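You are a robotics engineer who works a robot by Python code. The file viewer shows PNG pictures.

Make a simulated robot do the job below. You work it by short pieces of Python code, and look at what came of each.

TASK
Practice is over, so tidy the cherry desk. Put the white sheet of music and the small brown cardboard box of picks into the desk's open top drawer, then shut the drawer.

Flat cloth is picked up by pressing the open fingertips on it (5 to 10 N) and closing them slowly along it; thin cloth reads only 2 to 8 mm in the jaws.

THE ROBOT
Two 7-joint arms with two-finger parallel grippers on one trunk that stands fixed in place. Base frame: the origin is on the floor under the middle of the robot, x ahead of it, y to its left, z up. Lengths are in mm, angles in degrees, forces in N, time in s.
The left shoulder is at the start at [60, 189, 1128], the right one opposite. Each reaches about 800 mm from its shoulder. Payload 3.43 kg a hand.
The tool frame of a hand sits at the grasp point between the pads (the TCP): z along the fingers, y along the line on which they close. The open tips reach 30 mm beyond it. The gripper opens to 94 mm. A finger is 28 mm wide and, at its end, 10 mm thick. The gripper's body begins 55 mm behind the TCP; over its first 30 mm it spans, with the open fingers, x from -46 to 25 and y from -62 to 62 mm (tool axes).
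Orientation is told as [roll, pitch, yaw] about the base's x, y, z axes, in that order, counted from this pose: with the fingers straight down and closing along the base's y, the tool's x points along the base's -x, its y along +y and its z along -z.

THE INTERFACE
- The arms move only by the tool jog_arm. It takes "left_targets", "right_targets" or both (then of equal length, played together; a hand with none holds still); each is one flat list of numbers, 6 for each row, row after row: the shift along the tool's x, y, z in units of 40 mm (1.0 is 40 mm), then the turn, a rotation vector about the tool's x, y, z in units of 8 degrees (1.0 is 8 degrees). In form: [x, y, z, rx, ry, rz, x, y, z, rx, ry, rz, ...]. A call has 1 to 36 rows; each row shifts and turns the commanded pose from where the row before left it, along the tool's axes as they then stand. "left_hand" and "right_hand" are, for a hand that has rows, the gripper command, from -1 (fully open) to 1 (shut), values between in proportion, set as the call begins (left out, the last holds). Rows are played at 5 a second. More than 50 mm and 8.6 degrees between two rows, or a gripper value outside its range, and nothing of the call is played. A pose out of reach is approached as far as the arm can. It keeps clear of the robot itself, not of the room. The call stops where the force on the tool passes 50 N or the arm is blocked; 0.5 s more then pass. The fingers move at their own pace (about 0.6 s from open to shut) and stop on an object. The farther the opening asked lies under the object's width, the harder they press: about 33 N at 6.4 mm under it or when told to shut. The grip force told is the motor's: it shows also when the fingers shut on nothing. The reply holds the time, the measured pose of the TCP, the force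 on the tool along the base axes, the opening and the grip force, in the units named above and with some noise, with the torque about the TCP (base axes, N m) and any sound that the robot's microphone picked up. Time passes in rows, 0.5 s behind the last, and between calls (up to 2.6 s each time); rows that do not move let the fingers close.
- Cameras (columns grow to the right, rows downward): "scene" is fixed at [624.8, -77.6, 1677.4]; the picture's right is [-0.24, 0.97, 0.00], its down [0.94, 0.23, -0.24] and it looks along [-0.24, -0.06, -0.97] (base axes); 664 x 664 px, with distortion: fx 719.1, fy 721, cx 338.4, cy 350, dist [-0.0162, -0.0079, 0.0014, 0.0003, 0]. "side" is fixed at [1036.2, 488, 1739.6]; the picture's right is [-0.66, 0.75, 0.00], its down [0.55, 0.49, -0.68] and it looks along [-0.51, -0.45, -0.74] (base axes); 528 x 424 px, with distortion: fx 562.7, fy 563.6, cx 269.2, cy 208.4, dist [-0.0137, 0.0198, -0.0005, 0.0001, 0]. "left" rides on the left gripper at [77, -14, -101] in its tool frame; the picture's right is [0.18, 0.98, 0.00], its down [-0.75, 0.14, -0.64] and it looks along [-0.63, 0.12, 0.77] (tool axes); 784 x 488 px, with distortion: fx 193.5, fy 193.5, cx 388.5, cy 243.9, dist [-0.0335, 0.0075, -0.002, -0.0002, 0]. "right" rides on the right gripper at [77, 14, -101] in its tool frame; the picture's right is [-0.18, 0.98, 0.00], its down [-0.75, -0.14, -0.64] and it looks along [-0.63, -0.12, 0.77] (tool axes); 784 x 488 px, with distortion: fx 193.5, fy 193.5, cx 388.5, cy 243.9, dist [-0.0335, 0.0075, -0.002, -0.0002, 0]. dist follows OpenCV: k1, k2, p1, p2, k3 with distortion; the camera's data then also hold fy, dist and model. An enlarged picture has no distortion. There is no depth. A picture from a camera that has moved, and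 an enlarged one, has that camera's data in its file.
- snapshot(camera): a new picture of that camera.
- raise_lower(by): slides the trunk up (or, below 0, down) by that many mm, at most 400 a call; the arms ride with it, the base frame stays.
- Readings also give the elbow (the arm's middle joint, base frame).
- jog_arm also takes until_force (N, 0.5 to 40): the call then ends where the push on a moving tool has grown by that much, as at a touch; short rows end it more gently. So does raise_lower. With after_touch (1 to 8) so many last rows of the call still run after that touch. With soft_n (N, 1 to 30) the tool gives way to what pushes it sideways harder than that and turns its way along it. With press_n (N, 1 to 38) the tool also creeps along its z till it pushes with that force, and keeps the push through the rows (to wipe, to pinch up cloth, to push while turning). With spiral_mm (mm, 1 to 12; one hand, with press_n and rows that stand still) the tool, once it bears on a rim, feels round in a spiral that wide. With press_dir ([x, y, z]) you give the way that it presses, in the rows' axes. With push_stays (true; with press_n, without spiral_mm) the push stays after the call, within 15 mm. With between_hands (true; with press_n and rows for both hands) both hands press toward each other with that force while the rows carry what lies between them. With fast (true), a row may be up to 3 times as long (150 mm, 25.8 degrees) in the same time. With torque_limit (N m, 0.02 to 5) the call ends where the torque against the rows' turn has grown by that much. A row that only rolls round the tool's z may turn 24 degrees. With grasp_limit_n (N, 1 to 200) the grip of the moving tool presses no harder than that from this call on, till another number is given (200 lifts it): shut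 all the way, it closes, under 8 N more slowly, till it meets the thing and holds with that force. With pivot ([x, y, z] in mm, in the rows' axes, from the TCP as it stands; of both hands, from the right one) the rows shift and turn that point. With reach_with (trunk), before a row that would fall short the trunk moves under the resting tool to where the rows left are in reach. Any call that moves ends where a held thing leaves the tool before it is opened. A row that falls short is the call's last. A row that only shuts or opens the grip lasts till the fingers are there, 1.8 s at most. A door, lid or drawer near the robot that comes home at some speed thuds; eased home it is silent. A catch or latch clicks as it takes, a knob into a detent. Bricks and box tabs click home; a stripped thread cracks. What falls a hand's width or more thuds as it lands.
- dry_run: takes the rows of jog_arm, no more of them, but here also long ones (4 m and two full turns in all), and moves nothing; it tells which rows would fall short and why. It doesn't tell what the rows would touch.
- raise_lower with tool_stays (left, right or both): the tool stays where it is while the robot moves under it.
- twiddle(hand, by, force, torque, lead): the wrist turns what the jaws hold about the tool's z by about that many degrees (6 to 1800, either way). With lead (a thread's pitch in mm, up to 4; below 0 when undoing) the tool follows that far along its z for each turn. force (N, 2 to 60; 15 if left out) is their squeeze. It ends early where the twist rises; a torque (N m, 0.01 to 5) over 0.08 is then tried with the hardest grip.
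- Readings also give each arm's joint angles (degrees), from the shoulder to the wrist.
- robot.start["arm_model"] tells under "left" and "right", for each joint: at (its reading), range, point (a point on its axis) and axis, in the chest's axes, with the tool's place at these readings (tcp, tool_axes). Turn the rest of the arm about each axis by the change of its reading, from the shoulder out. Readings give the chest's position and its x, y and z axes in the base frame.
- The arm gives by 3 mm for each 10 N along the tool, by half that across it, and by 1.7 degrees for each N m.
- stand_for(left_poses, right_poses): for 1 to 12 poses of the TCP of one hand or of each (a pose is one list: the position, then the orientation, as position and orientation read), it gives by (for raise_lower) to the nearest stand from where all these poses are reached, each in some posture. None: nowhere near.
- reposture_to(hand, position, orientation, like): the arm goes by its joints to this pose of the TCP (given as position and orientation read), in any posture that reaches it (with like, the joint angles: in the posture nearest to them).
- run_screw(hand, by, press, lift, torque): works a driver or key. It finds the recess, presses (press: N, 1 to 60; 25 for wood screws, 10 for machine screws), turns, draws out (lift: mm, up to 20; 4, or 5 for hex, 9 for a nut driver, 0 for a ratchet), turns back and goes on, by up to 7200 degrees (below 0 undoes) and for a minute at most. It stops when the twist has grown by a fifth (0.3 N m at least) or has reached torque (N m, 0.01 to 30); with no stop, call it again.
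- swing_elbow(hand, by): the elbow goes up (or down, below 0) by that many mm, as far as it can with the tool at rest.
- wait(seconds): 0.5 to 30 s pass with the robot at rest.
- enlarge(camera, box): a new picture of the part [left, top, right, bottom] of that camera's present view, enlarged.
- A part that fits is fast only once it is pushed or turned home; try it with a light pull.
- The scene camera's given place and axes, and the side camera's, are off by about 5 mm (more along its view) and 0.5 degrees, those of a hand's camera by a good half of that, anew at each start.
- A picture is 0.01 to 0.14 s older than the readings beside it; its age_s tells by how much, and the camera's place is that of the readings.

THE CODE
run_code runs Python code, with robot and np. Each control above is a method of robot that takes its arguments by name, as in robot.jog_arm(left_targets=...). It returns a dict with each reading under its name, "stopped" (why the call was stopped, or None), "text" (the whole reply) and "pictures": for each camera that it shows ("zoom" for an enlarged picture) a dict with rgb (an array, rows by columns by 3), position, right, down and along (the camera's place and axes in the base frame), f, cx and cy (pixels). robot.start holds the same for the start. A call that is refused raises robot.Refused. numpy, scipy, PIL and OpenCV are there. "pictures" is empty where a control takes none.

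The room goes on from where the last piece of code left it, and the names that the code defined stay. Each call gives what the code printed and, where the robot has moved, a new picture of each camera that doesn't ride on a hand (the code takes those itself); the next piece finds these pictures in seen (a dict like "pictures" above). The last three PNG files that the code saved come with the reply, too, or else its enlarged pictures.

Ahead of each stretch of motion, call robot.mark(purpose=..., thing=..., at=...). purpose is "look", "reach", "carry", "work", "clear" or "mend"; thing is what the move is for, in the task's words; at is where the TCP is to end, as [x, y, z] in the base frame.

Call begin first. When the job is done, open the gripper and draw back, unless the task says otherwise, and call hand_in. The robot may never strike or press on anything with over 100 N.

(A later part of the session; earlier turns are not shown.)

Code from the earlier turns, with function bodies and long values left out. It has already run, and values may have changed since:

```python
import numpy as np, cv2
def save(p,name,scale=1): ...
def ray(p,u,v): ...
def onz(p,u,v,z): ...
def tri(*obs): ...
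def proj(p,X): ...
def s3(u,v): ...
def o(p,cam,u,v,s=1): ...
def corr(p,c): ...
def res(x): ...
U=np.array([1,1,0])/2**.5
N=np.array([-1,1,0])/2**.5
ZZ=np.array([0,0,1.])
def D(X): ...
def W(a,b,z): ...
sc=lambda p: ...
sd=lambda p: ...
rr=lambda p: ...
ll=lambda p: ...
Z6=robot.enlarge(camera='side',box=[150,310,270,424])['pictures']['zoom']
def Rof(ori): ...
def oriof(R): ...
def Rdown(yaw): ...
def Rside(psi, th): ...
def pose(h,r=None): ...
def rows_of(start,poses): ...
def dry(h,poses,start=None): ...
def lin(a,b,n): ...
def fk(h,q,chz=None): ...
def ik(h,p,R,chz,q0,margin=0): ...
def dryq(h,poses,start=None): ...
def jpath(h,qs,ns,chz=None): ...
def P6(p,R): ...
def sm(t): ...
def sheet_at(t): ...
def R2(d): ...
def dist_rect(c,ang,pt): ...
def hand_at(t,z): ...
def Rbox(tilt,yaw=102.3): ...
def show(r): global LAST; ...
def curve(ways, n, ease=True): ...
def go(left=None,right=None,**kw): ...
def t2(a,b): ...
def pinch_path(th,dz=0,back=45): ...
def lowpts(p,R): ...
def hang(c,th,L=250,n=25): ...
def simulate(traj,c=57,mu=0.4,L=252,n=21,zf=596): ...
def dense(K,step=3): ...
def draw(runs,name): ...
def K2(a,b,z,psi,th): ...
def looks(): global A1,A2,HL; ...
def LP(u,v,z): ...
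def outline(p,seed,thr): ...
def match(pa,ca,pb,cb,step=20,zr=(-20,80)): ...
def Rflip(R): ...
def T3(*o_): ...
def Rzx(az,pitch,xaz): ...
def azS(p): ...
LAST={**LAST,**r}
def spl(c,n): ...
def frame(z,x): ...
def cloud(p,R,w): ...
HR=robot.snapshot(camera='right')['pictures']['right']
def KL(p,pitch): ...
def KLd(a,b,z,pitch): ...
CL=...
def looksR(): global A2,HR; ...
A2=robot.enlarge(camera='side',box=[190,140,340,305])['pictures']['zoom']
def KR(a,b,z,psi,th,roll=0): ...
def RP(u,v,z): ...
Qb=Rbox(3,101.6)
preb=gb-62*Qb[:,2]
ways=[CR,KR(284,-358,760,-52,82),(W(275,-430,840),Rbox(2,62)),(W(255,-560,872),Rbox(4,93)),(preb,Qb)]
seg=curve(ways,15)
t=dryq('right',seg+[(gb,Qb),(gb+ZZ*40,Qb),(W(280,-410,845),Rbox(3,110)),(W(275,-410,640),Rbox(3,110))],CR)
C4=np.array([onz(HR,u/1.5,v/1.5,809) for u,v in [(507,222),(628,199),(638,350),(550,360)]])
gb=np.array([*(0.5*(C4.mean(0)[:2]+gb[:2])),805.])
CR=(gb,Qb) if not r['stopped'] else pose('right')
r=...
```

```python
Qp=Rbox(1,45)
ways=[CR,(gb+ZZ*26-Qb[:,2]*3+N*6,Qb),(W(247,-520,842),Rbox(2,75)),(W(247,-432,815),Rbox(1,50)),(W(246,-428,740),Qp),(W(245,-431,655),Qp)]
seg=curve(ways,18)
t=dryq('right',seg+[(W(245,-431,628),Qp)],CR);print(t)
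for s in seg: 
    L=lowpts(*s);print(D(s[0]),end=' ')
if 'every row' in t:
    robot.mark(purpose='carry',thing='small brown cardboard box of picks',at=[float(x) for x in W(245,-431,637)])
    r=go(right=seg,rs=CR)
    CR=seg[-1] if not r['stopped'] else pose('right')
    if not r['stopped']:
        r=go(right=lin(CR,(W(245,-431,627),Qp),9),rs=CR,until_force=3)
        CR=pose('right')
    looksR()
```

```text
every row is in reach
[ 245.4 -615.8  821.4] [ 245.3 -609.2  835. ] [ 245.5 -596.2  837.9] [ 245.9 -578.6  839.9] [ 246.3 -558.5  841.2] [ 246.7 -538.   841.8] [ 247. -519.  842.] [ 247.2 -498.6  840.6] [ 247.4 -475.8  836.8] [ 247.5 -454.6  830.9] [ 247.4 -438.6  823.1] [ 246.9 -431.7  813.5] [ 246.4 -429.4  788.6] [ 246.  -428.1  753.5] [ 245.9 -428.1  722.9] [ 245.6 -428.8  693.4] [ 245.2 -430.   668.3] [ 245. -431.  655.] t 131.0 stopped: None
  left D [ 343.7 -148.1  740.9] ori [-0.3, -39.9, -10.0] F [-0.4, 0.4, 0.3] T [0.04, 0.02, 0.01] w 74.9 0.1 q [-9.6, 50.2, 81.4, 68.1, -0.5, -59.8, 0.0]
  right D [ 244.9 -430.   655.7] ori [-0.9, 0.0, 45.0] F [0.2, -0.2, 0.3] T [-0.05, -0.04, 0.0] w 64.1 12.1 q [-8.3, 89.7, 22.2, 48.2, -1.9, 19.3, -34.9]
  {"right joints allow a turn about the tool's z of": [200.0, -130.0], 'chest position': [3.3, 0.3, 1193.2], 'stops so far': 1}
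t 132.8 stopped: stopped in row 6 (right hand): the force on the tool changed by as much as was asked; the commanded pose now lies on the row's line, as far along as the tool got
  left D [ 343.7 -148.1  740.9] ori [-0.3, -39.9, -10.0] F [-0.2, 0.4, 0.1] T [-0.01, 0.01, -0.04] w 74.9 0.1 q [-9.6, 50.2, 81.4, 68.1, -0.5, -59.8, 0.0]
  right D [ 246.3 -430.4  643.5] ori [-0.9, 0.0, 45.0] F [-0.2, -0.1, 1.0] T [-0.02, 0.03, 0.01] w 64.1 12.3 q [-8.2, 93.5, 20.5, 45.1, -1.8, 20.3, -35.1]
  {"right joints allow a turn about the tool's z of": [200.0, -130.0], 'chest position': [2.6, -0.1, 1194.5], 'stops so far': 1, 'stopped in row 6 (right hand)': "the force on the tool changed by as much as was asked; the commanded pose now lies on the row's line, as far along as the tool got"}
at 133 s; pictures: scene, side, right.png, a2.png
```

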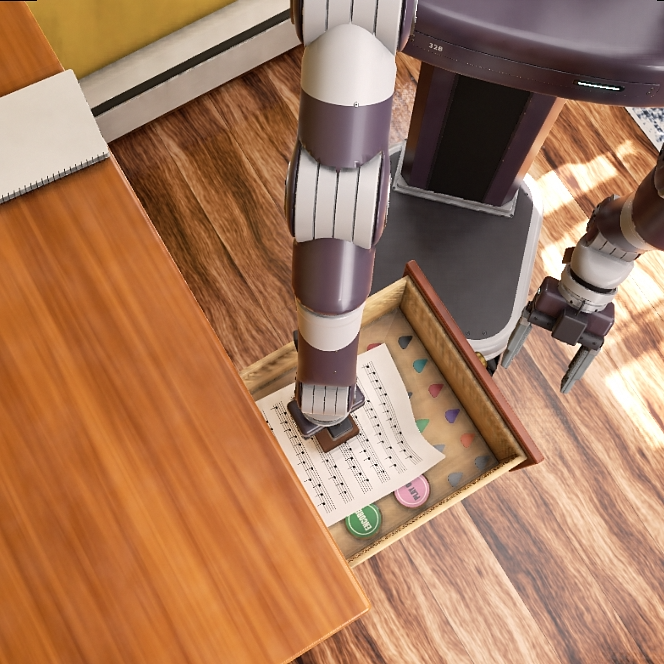

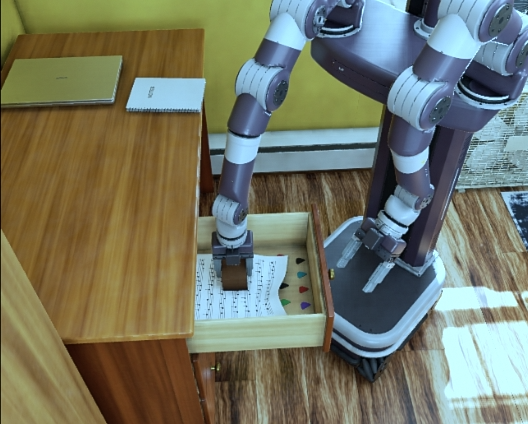

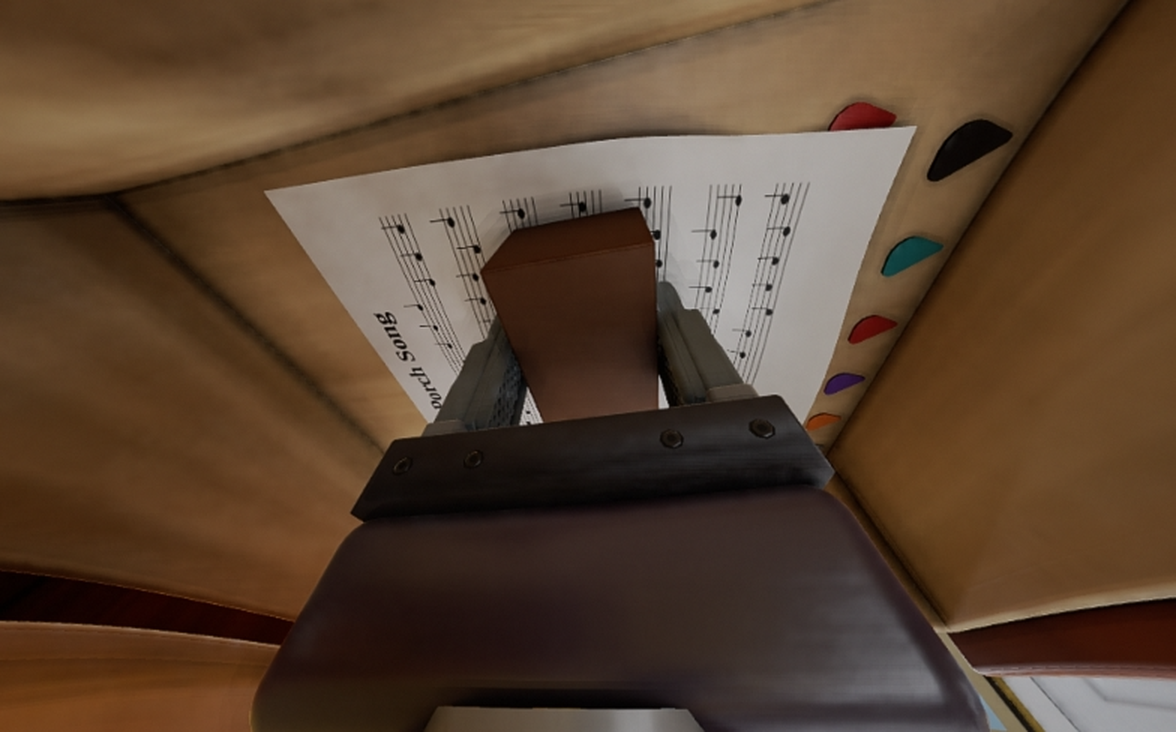

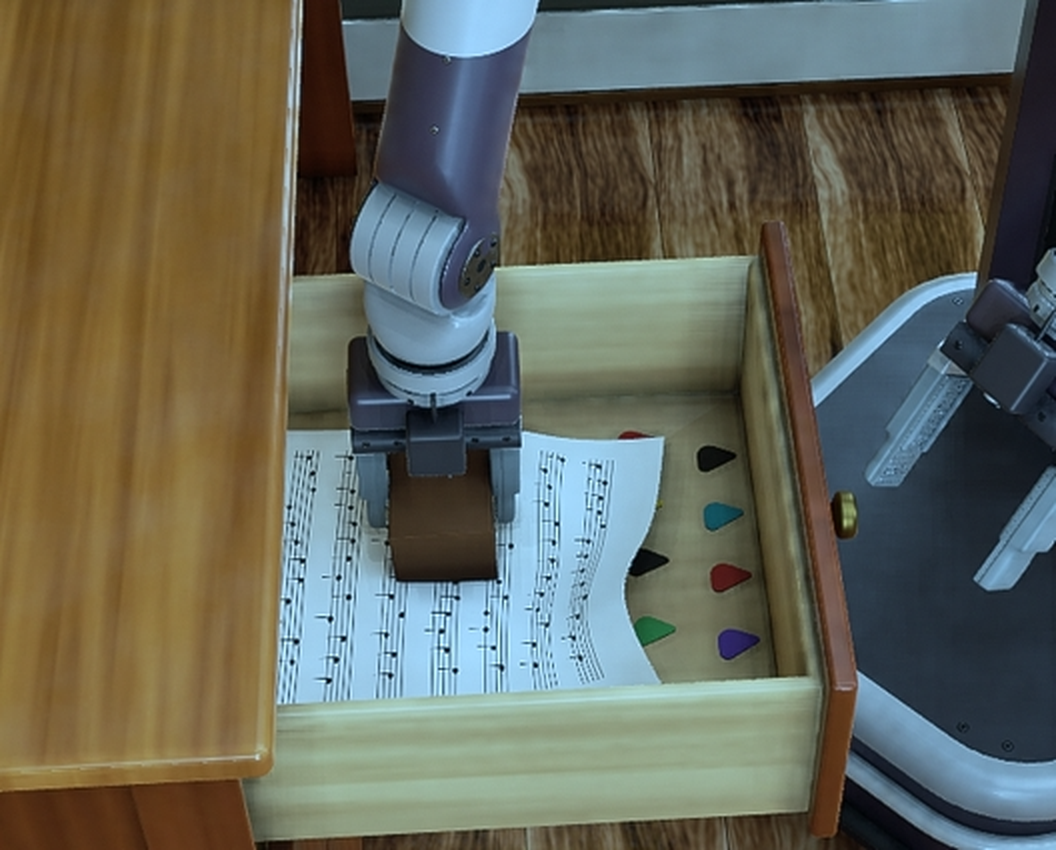

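```python
p0,Q0=CR
ways=[CR,(p0+ZZ*70+N*3,Q0),(p0+ZZ*165+N*4-U*8,Q0),(W(150,-445,890),Q0)]
seg=[CR]*3+curve(ways,11)
t=dryq('right',seg,CR);print(t)
robot.mark(purpose='clear',thing='small brown cardboard box of picks',at=[float(x) for x in seg[-1][0]])
r=go(right=seg,rs=CR,right_hand=-0.85)
CR=seg[-1] if not r['stopped'] else pose('right')
looksR()
A3=robot.enlarge(camera='scene',box=[220,240,570,590])['pictures']['zoom'];save(A3,'a3.png',1.5)
```

```text
every row is in reach
t 136.4 stopped: None
  left D [ 343.5 -148.2  740.9] ori [-0.3, -39.9, -10.0] F [0.5, -0.7, 0.1] T [-0.02, 0.02, 0.01] w 74.9 0.0 q [-9.6, 50.3, 81.4, 68.1, -0.5, -59.7, 0.0]
  right D [ 150.2 -444.1  888.4] ori [-0.7, -0.1, 45.0] F [-0.6, -0.5, 0.4] T [0.03, 0.02, -0.01] w 87.0 0.1 q [2.9, 34.6, 35.8, 94.0, -1.6, 14.9, -46.4]
  {"right joints allow a turn about the tool's z of": [210.0, -120.0], 'chest position': [2.3, -0.5, 1194.5], 'stops so far': 1}
at 136 s; pictures: scene, side, right.png, a2.png, a3.png
```

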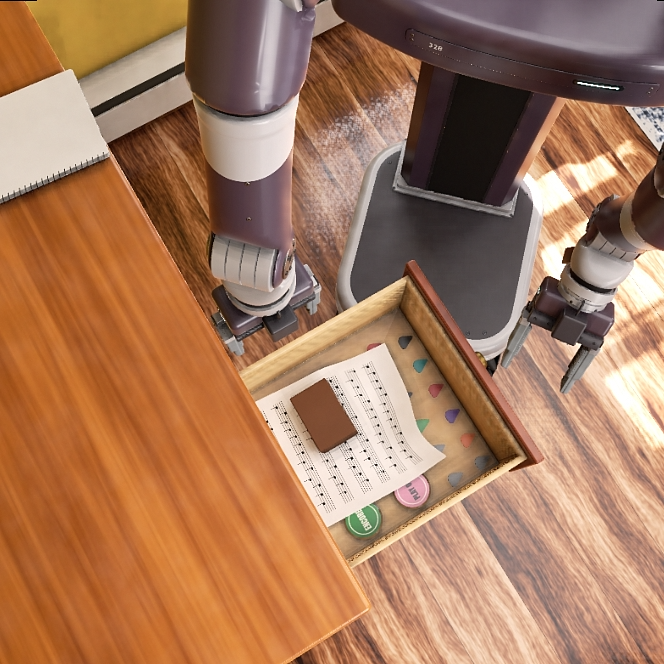

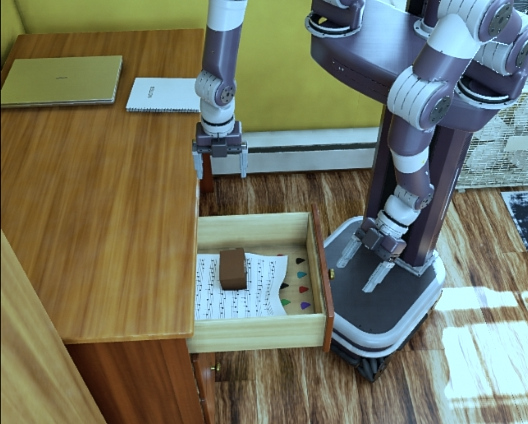

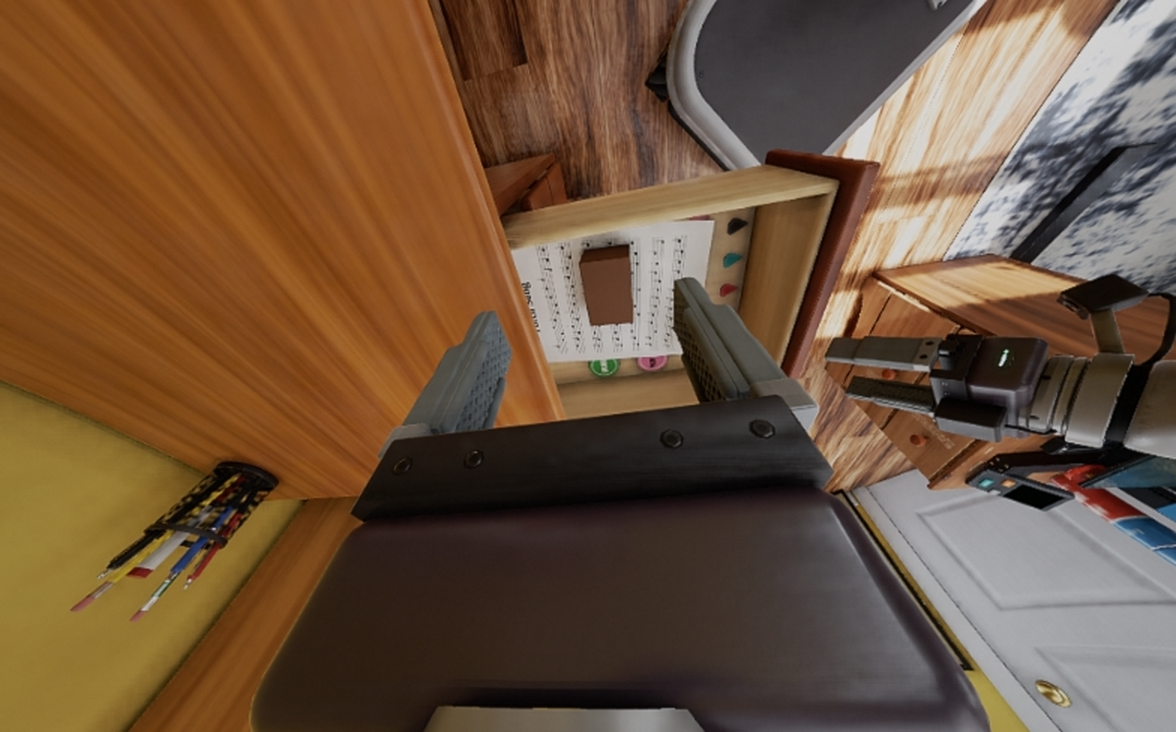

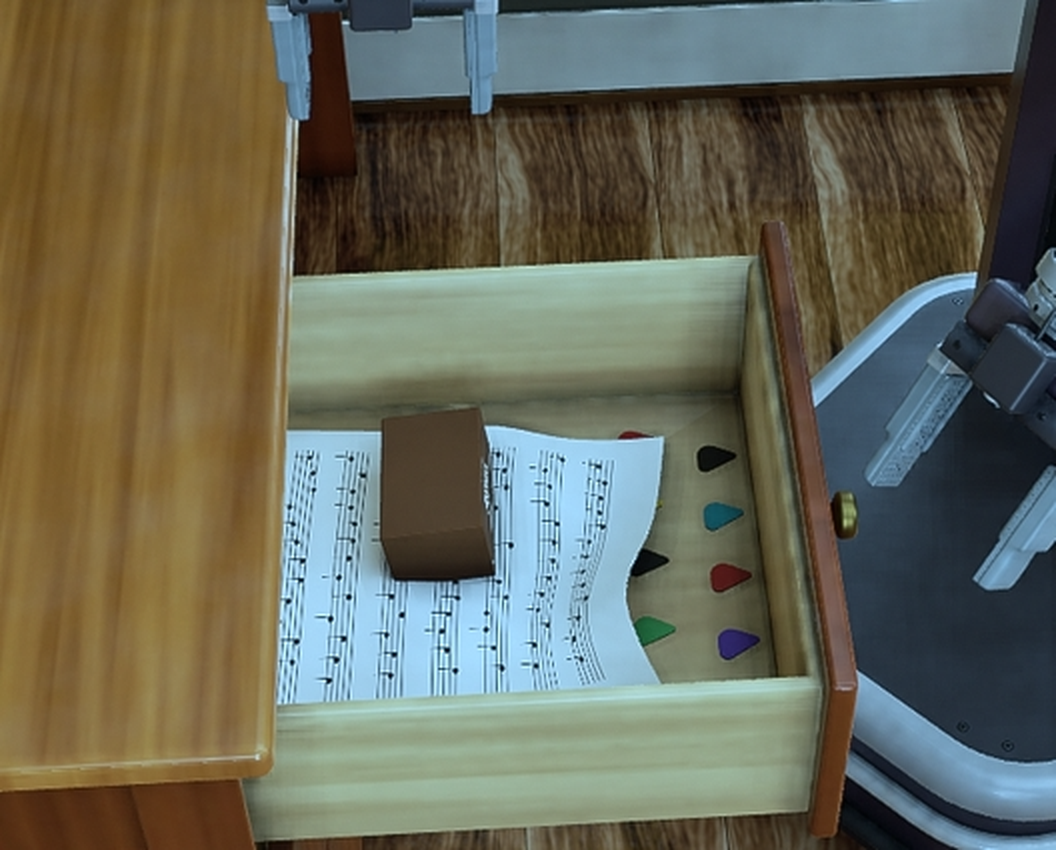

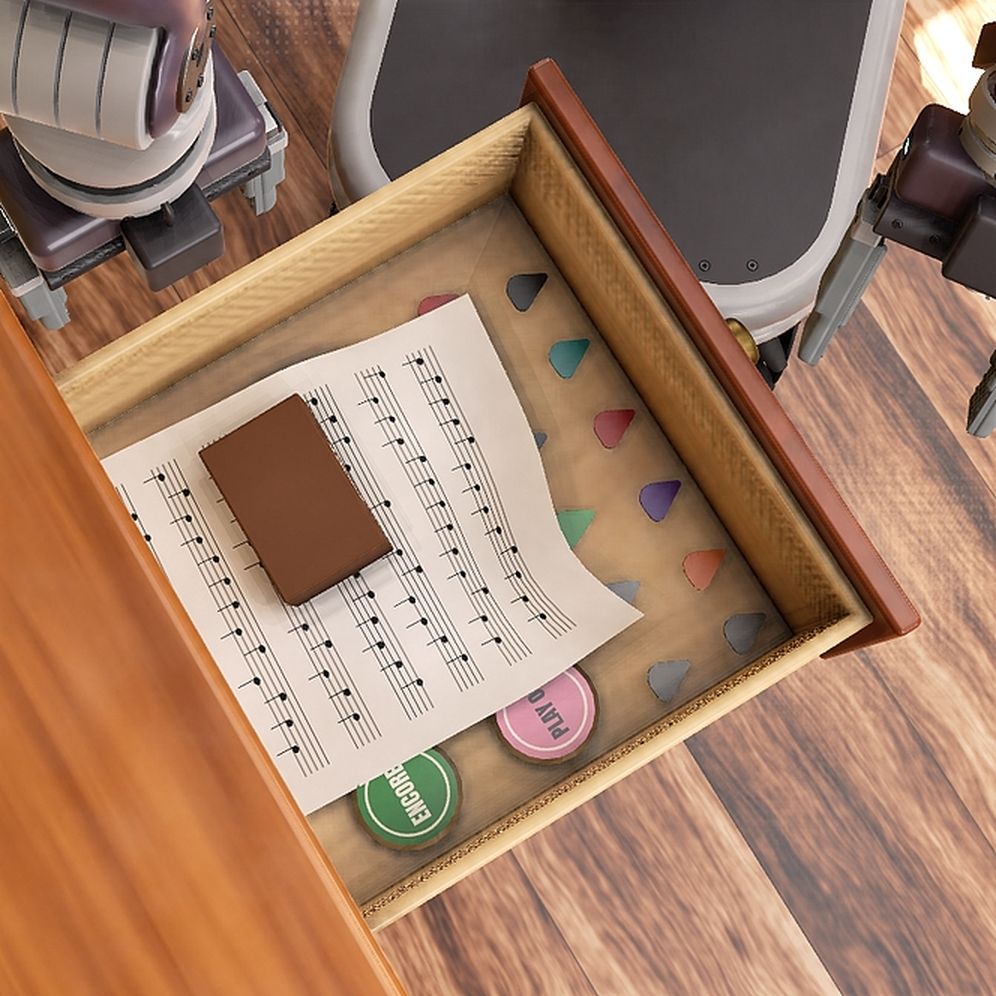

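```python
def onA(p,u,v,a):
    oo,d=ray(p,u,v);return D(oo+d*(a-oo@U)/(d@U))
print('lower front',[onA(sd(Z6),u/1.5,v/1.5,454.5) for u,v in [(302,285),(329,283),(346,503),(372,501)]])
print('top front',[onA(sd(A2),u/2,v/2,454.5) for u,v in [(830,692),(858,688),(812,836),(836,834)]])
def KT(b,pitch=47):   # fingertip at a=338, z=697
    t=W(338,b,697);az=azS(t);R=Rzx(az,pitch,az+180);return (t-30*R[:,2],R)
app=curve([CL,KT(-196)],6)
pushp=[KT(b) for b in np.linspace(-200,-510,12)]
print(dryq('left',app+pushp,CL))
q=LAST['left_joint angles']
for p,R in pushp[::3]+pushp[-1:]:
    q,e,er=ik('left',p,R,1194,q);print(D(p),q.round(),round(e,1))
Lc=np.array([D(x) for x in cloud(*KT(-503),0)]);m_=(Lc[:,2]>728)&(Lc[:,2]<768);print('min b at desk-top height',Lc[m_,1].min())
```

```text
lower front [array([ 454.5, -528.1,  573.3]), array([ 454.5, -517.1,  573.8]), array([ 454.5, -528.8,  368.3]), array([ 454.5, -517. ,  368.9])]
top front [array([ 454.5, -233.4,  729.5]), array([ 454.5, -219.5,  731.8]), array([ 454.5, -232.4,  583.2]), array([ 454.5, -219.2,  584. ])]
every row is in reach
[ 328.1 -182.1  718.9] [-16.  70.  55.  80.   0. -69.   0.] 0.0
[ 329.9 -265.8  718.9] [-22.  71.  48.  74.   0. -55.   0.] 0.0
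[ 331.2 -349.8  718.9] [-26.  77.  36.  66.  -0. -42.   0.] 0.0
[ 332.2 -434.   718.9] [-28.  88.  20.  56.  -0. -27.   0.] 0.0
[ 332.7 -490.2  718.9] [-30. 100.   9.  41.  -0. -13.   0.] 0.0
min b at desk-top height -489.64617603464455
at 136 s; pictures: scene, side
```

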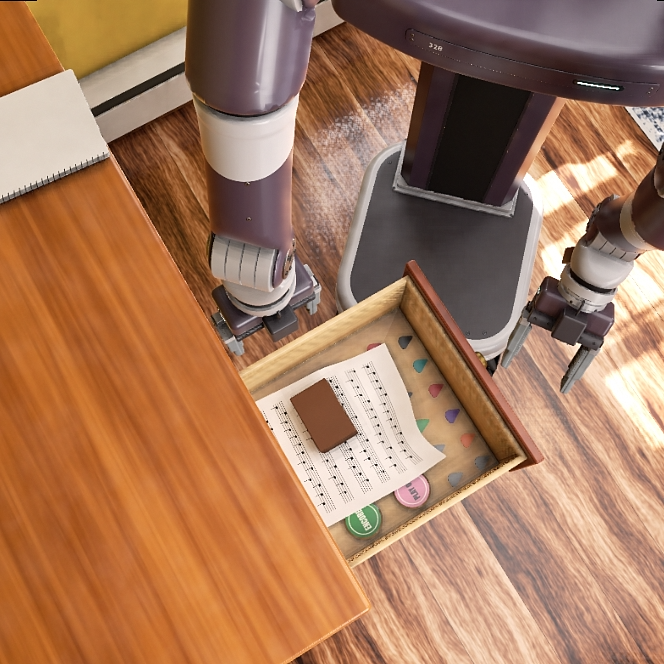

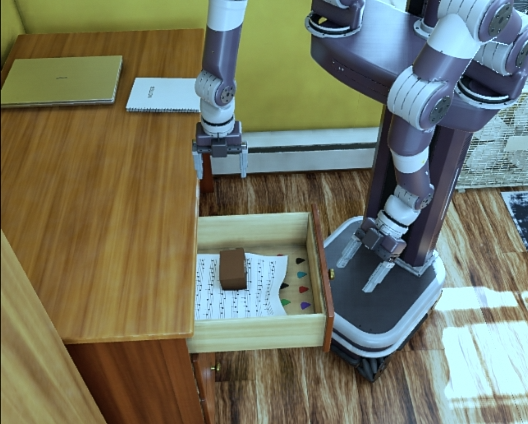

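```python
def KT(b,pitch=44):
    t=W(338,b,687);az=azS(t);R=Rzx(az,pitch,az+180);return (t-30*R[:,2],R)
app=curve([CL,KT(-197)],6)
v=np.r_[4,5,7,10,14,np.full(12,18.),14,10,7,4];bs=-197-np.cumsum(v)*(487-197)/v.sum()
pushp=[KT(b) for b in bs]
t=dryq('left',app+pushp+[KT(-515)],CL);print(t)
if 'every row' in t:
    robot.mark(purpose='reach',thing='top drawer',at=[float(x) for x in app[-1][0]])
    r=go(left=app,ls=CL,left_hand=1)
    if not r['stopped']:
        CL=app[-1]
        robot.mark(purpose='work',thing='top drawer',at=[float(x) for x in KT(-507)[0]])
        r=go(left=pushp,ls=CL)
        CL=pushp[-1] if not r['stopped'] else pose('left')
    else: CL=pose('left')
HL=robot.snapshot(camera='left')['pictures']['left'];save(HL,'left.png',1.5)
```

```text
every row is in reach
t 138.0 stopped: None
  left D [ 326.  -177.3  709.5] ori [0.0, -46.1, -15.6] F [-0.2, -0.7, -0.4] T [0.02, -0.01, 0.01] w 0.0 26.3 q [-15.8, 63.3, 79.0, 56.3, 0.2, -64.8, 0.1]
  right D [ 150.  -444.4  888.4] ori [-0.7, 0.0, 45.0] F [-0.5, -0.3, -0.2] T [-0.03, 0.0, 0.0] w 87.0 0.1 q [2.9, 34.7, 35.8, 94.0, -1.9, 15.0, -46.0]
  {"left joints allow a turn about the tool's z of": [170.0, -170.0], 'chest position': [2.3, -0.6, 1194.5], 'stops so far': 1}
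t 142.6 stopped: None
  left D [ 330.1 -463.6  706.1] ori [0.0, -45.9, -29.3] F [-1.9, 5.2, -2.0] T [0.08, 0.05, 0.06] w 0.0 25.9 q [-29.6, 90.7, 33.8, 27.8, 0.9, -18.3, -0.6]
  right D [ 150.  -444.4  888.4] ori [-0.7, 0.0, 45.0] F [0.3, 0.1, -1.8] T [0.01, 0.0, 0.0] w 87.0 0.0 q [2.9, 34.6, 35.8, 94.1, -1.9, 14.9, -46.0]
  {"left joints allow a turn about the tool's z of": [170.0, -170.0], 'chest position': [2.7, -0.6, 1194.4], 'stops so far': 1}
at 143 s; pictures: scene, side, left.png
```

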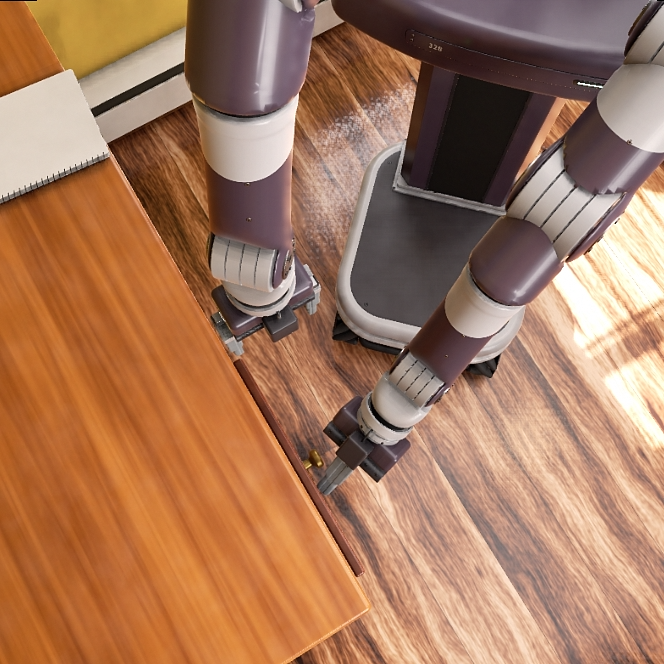

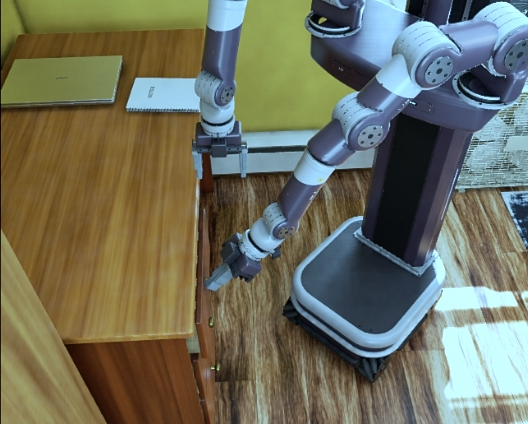

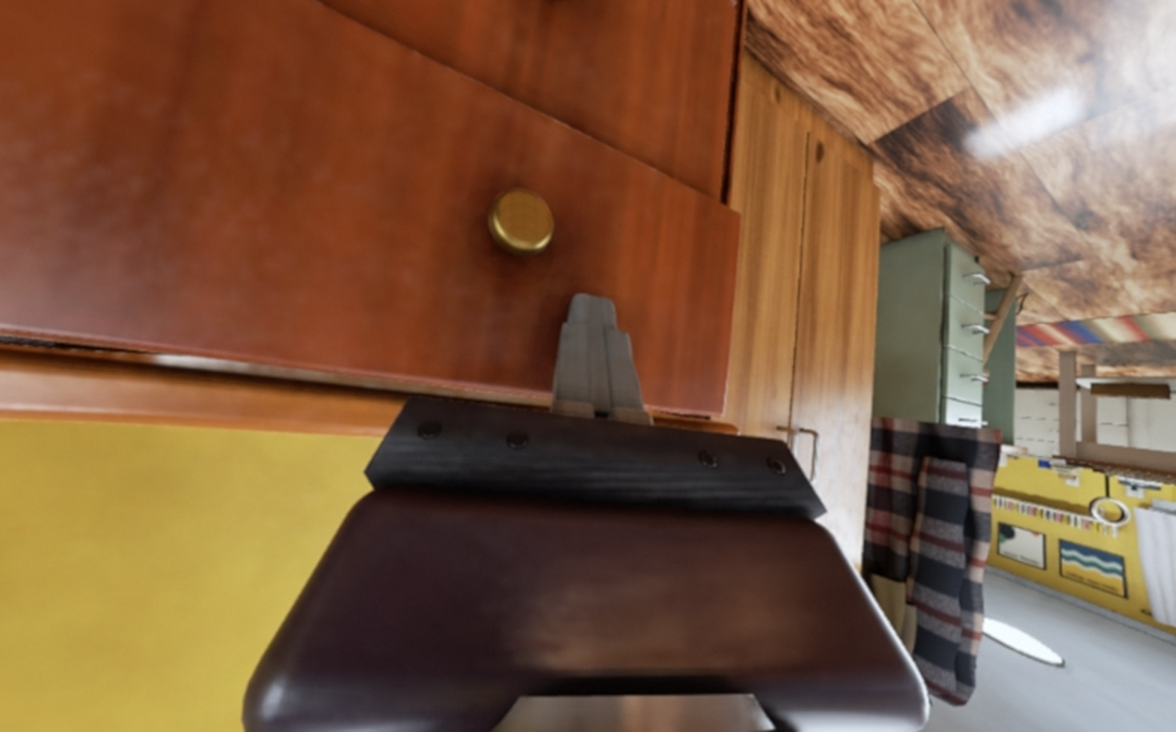

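```python
Rk=CL[1];end=(CL[0]-N*36,Rk)
print(dryq('left',lin(CL,end,12),CL))
r=go(left=lin(CL,end,12),ls=CL,until_force=8)
print(r['text'][-300:])
Z7=robot.enlarge(camera='side',box=[150,280,270,400])['pictures']['zoom'];save(Z7,'z7.png',1.5)
HL=robot.snapshot(camera='left')['pictures']['left'];save(HL,'left.png',1.5)
```

```text
every row is in reach
t 145.2 stopped: stopped in row 11 (left hand): the force on the tool changed by as much as was asked; the commanded pose now lies on the row's line, as far along as the tool got
  left D [ 330.6 -485.9  707.6] ori [0.0, -45.7, -29.2] F [-5.4, 3.6, 1.8] T [-0.01, -0.02, -0.02] w 0.0 25.6 q [-30.3, 97.8, 25.1, 23.4, 3.5, -12.0, -2.7]
  right D [ 149.1 -444.1  888.8] ori [-0.8, -0.1, 45.0] F [-0.1, -0.3, -1.0] T [0.01, -0.02, 0.0] w 87.0 0.0 q [2.9, 34.6, 35.8, 94.1, -1.9, 14.9, -46.0]
  {"left joints allow a turn about the tool's z of": [170.0, -190.0], 'chest position': [2.1, -0.2, 1193.4], 'heard': 'thud', 'stops so far': 1, 'stopped in row 11 (left hand)': "the force on the tool changed by as much as was asked; the commanded pose now lies on the row's line, as far along as the tool got"}
st position: [2.1, -0.2, 1193.4]
chest axes: [[1.0, -0.0002, -0.0004], [0.0002, 1.0, 0.0], [0.0004, 0.0, 1.0]]
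heard: thud
stops so far: 1
stopped in row 11 (left hand): the force on the tool changed by as much as was asked; the commanded pose now lies on the row's line, as far along as the tool got
at 145 s; pictures: scene, side, z7.png, left.png
```

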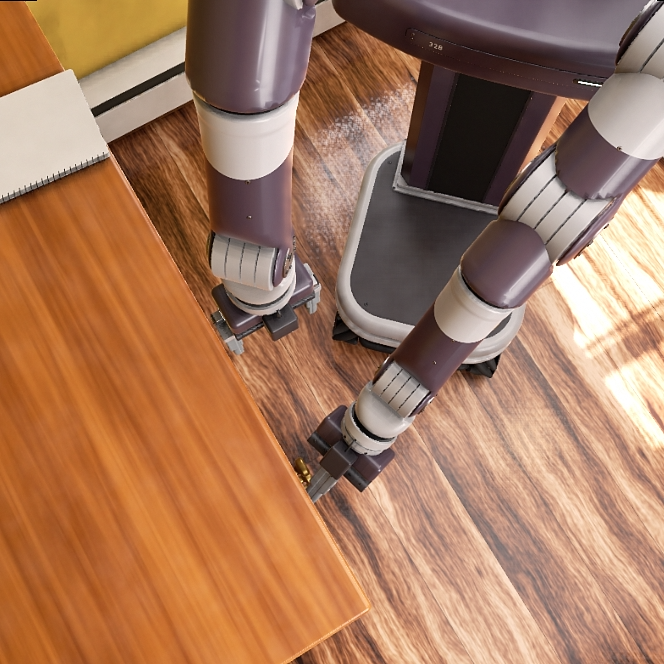

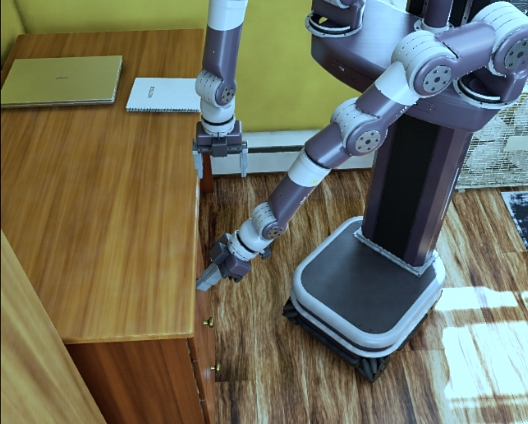

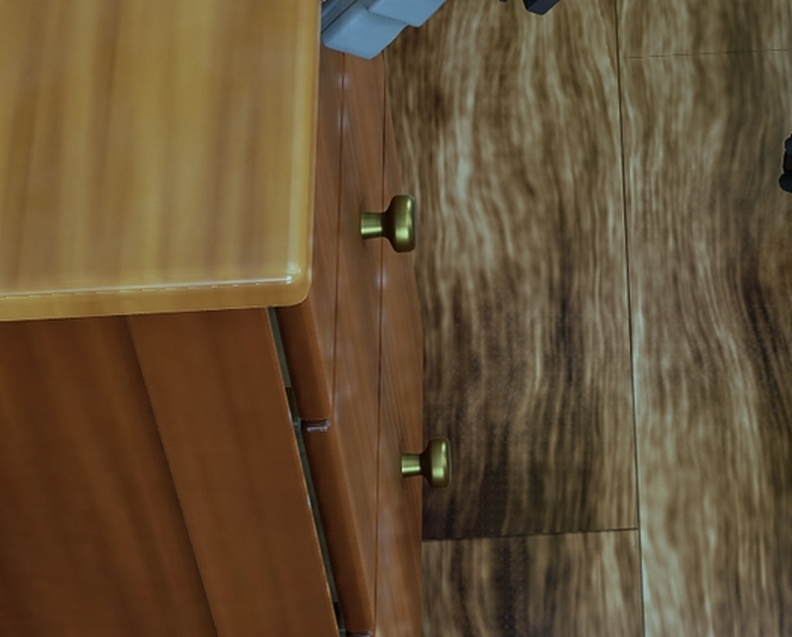

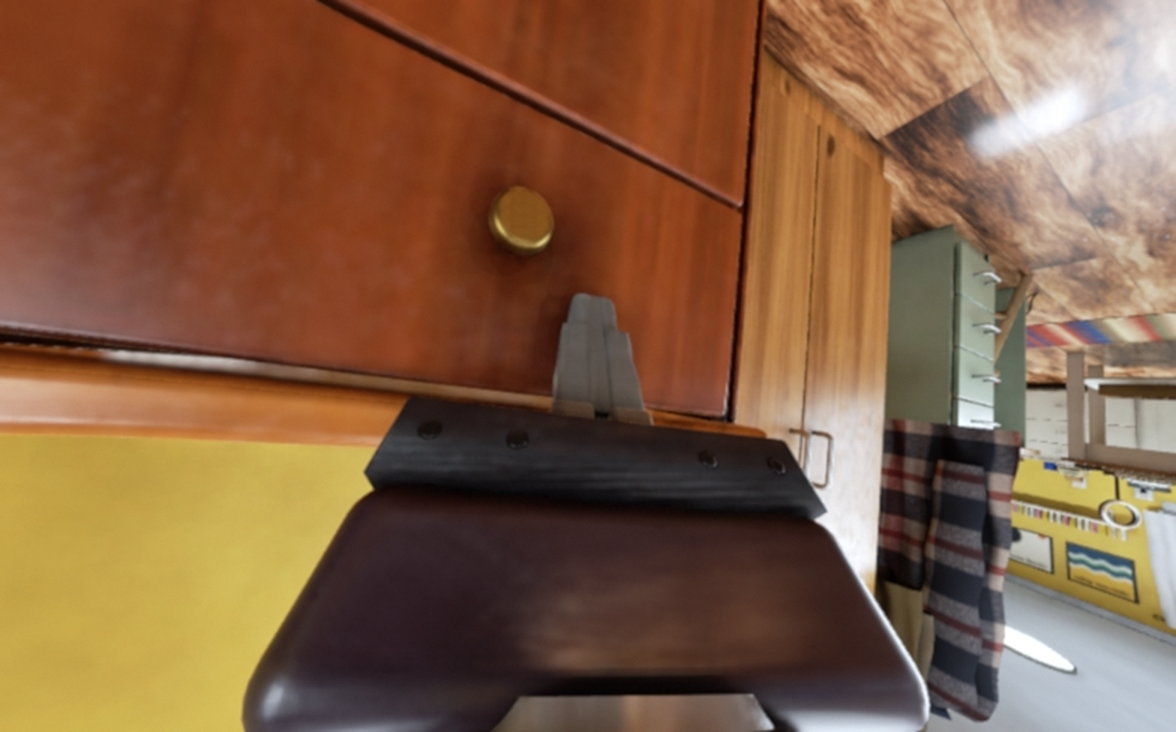

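```python
CL=pose('left')
b1=(CL[0]+N*55+ZZ*15,CL[1]);pe=W(330,-340,790);b2=KL(pe,48)
robot.mark(purpose='clear',thing='top drawer',at=[float(x) for x in pe])
r=go(left=lin(CL,b1,3),ls=CL)
r=go(left=curve([b1,b2],5),ls=b1,left_hand=-1)
Z8=robot.enlarge(camera='side',box=[150,280,270,400])['pictures']['zoom'];save(Z8,'z8.png',1.5)
HL=robot.snapshot(camera='left')['pictures']['left'];save(HL,'left.png',1.5)
print('top front',onA(sd(Z8),331/1.5,417/1.5,454.5),'lower front',onA(sd(Z8),330/1.5,426/1.5,454.5))
```

```text
t 146.3 stopped: None
  left D [ 329.2 -433.5  723.6] ori [-0.2, -46.0, -29.3] F [0.4, -0.3, 0.3] T [-0.04, 0.01, -0.01] w 0.0 26.2 q [-28.3, 79.3, 44.3, 35.6, -2.1, -25.5, 1.2]
  right D [ 149.6 -446.   887.9] ori [-0.7, -0.1, 44.9] F [0.2, 0.8, 0.2] T [0.01, -0.01, -0.02] w 87.0 0.0 q [3.0, 34.6, 35.8, 94.1, -1.9, 15.0, -46.1]
  {"left joints allow a turn about the tool's z of": [170.0, -170.0], 'chest position': [1.3, -0.8, 1194.5], 'stops so far': 1}
t 147.8 stopped: None
  left D [ 329.7 -342.7  790.5] ori [-0.3, -42.2, -25.4] F [-0.3, -0.1, 0.1] T [0.02, -0.02, -0.05] w 93.4 0.1 q [-25.4, 48.5, 64.0, 60.2, -0.4, -35.0, 0.4]
  right D [ 149.8 -446.   887.9] ori [-0.7, -0.1, 44.9] F [-0.1, 0.8, 0.2] T [0.0, -0.02, 0.0] w 87.0 0.0 q [3.0, 34.6, 35.7, 94.0, -1.9, 15.0, -46.1]
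  {"left joints allow a turn about the tool's z of": [170.0, -170.0], 'chest position': [1.1, -0.6, 1194.5], 'stops so far': 1}
top front [ 454.5 -516.8  583.1] lower front [ 454.5 -518.   575.3]
at 148 s; pictures: scene, side, z8.png, left.png
```

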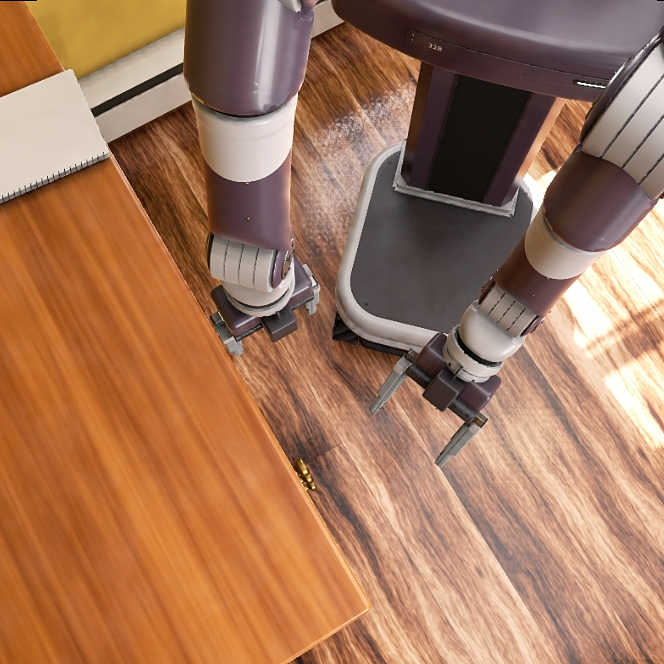

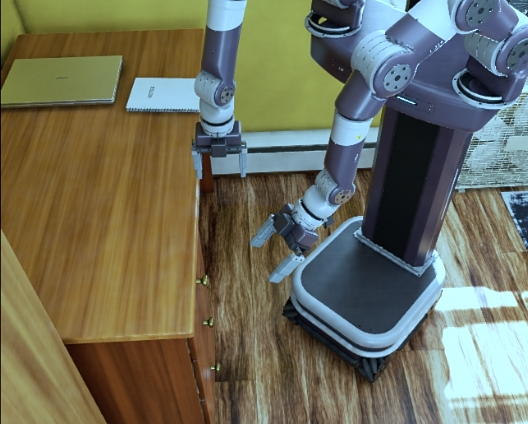

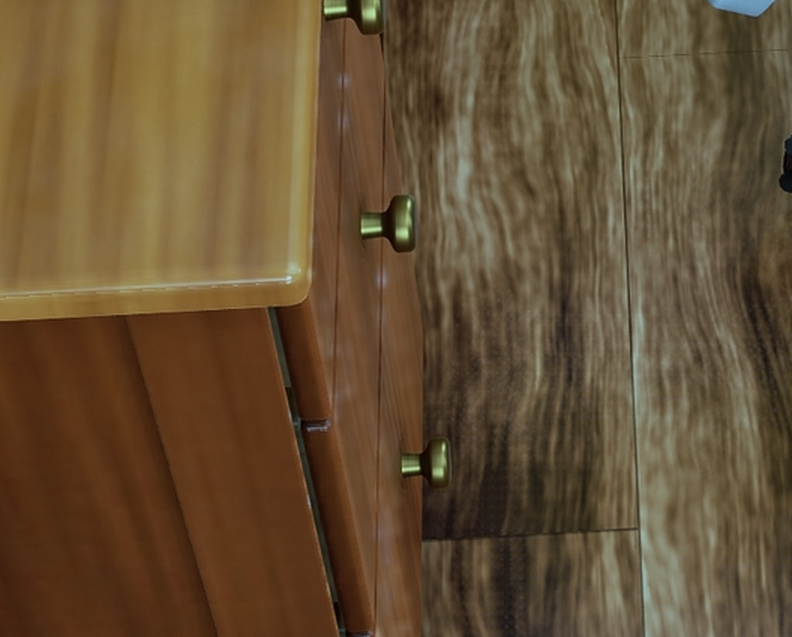

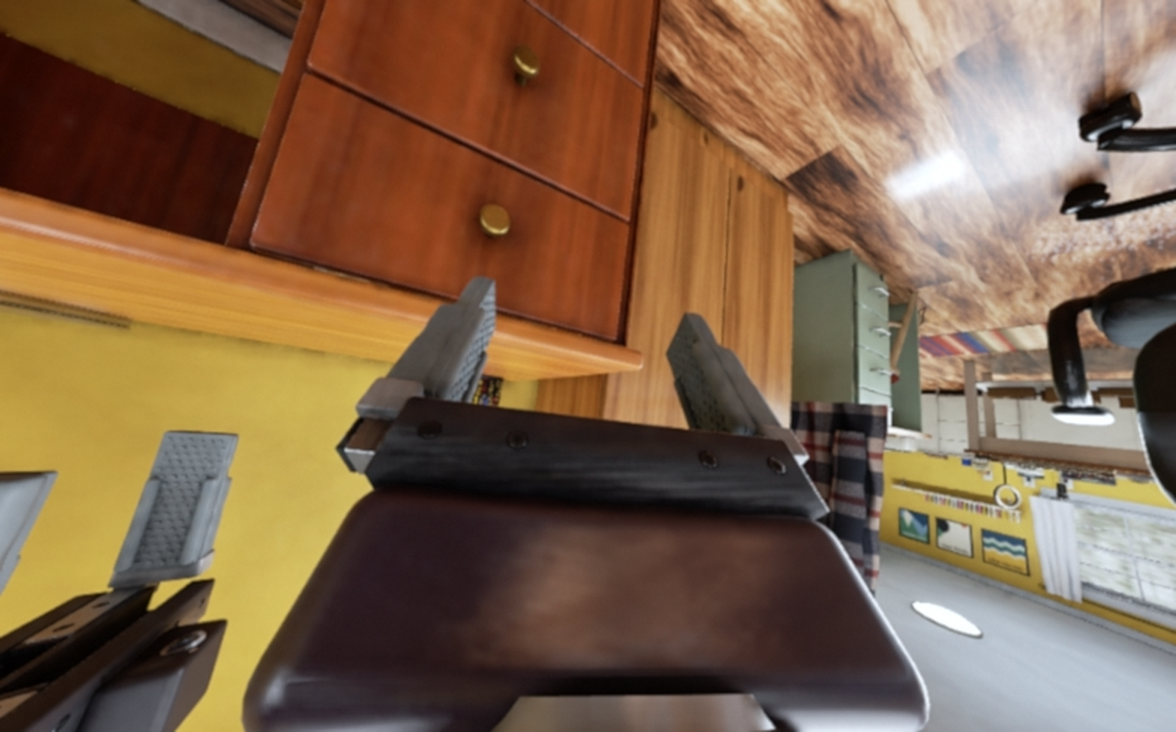

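Request:
hand_in()

```text
Handed in.
```

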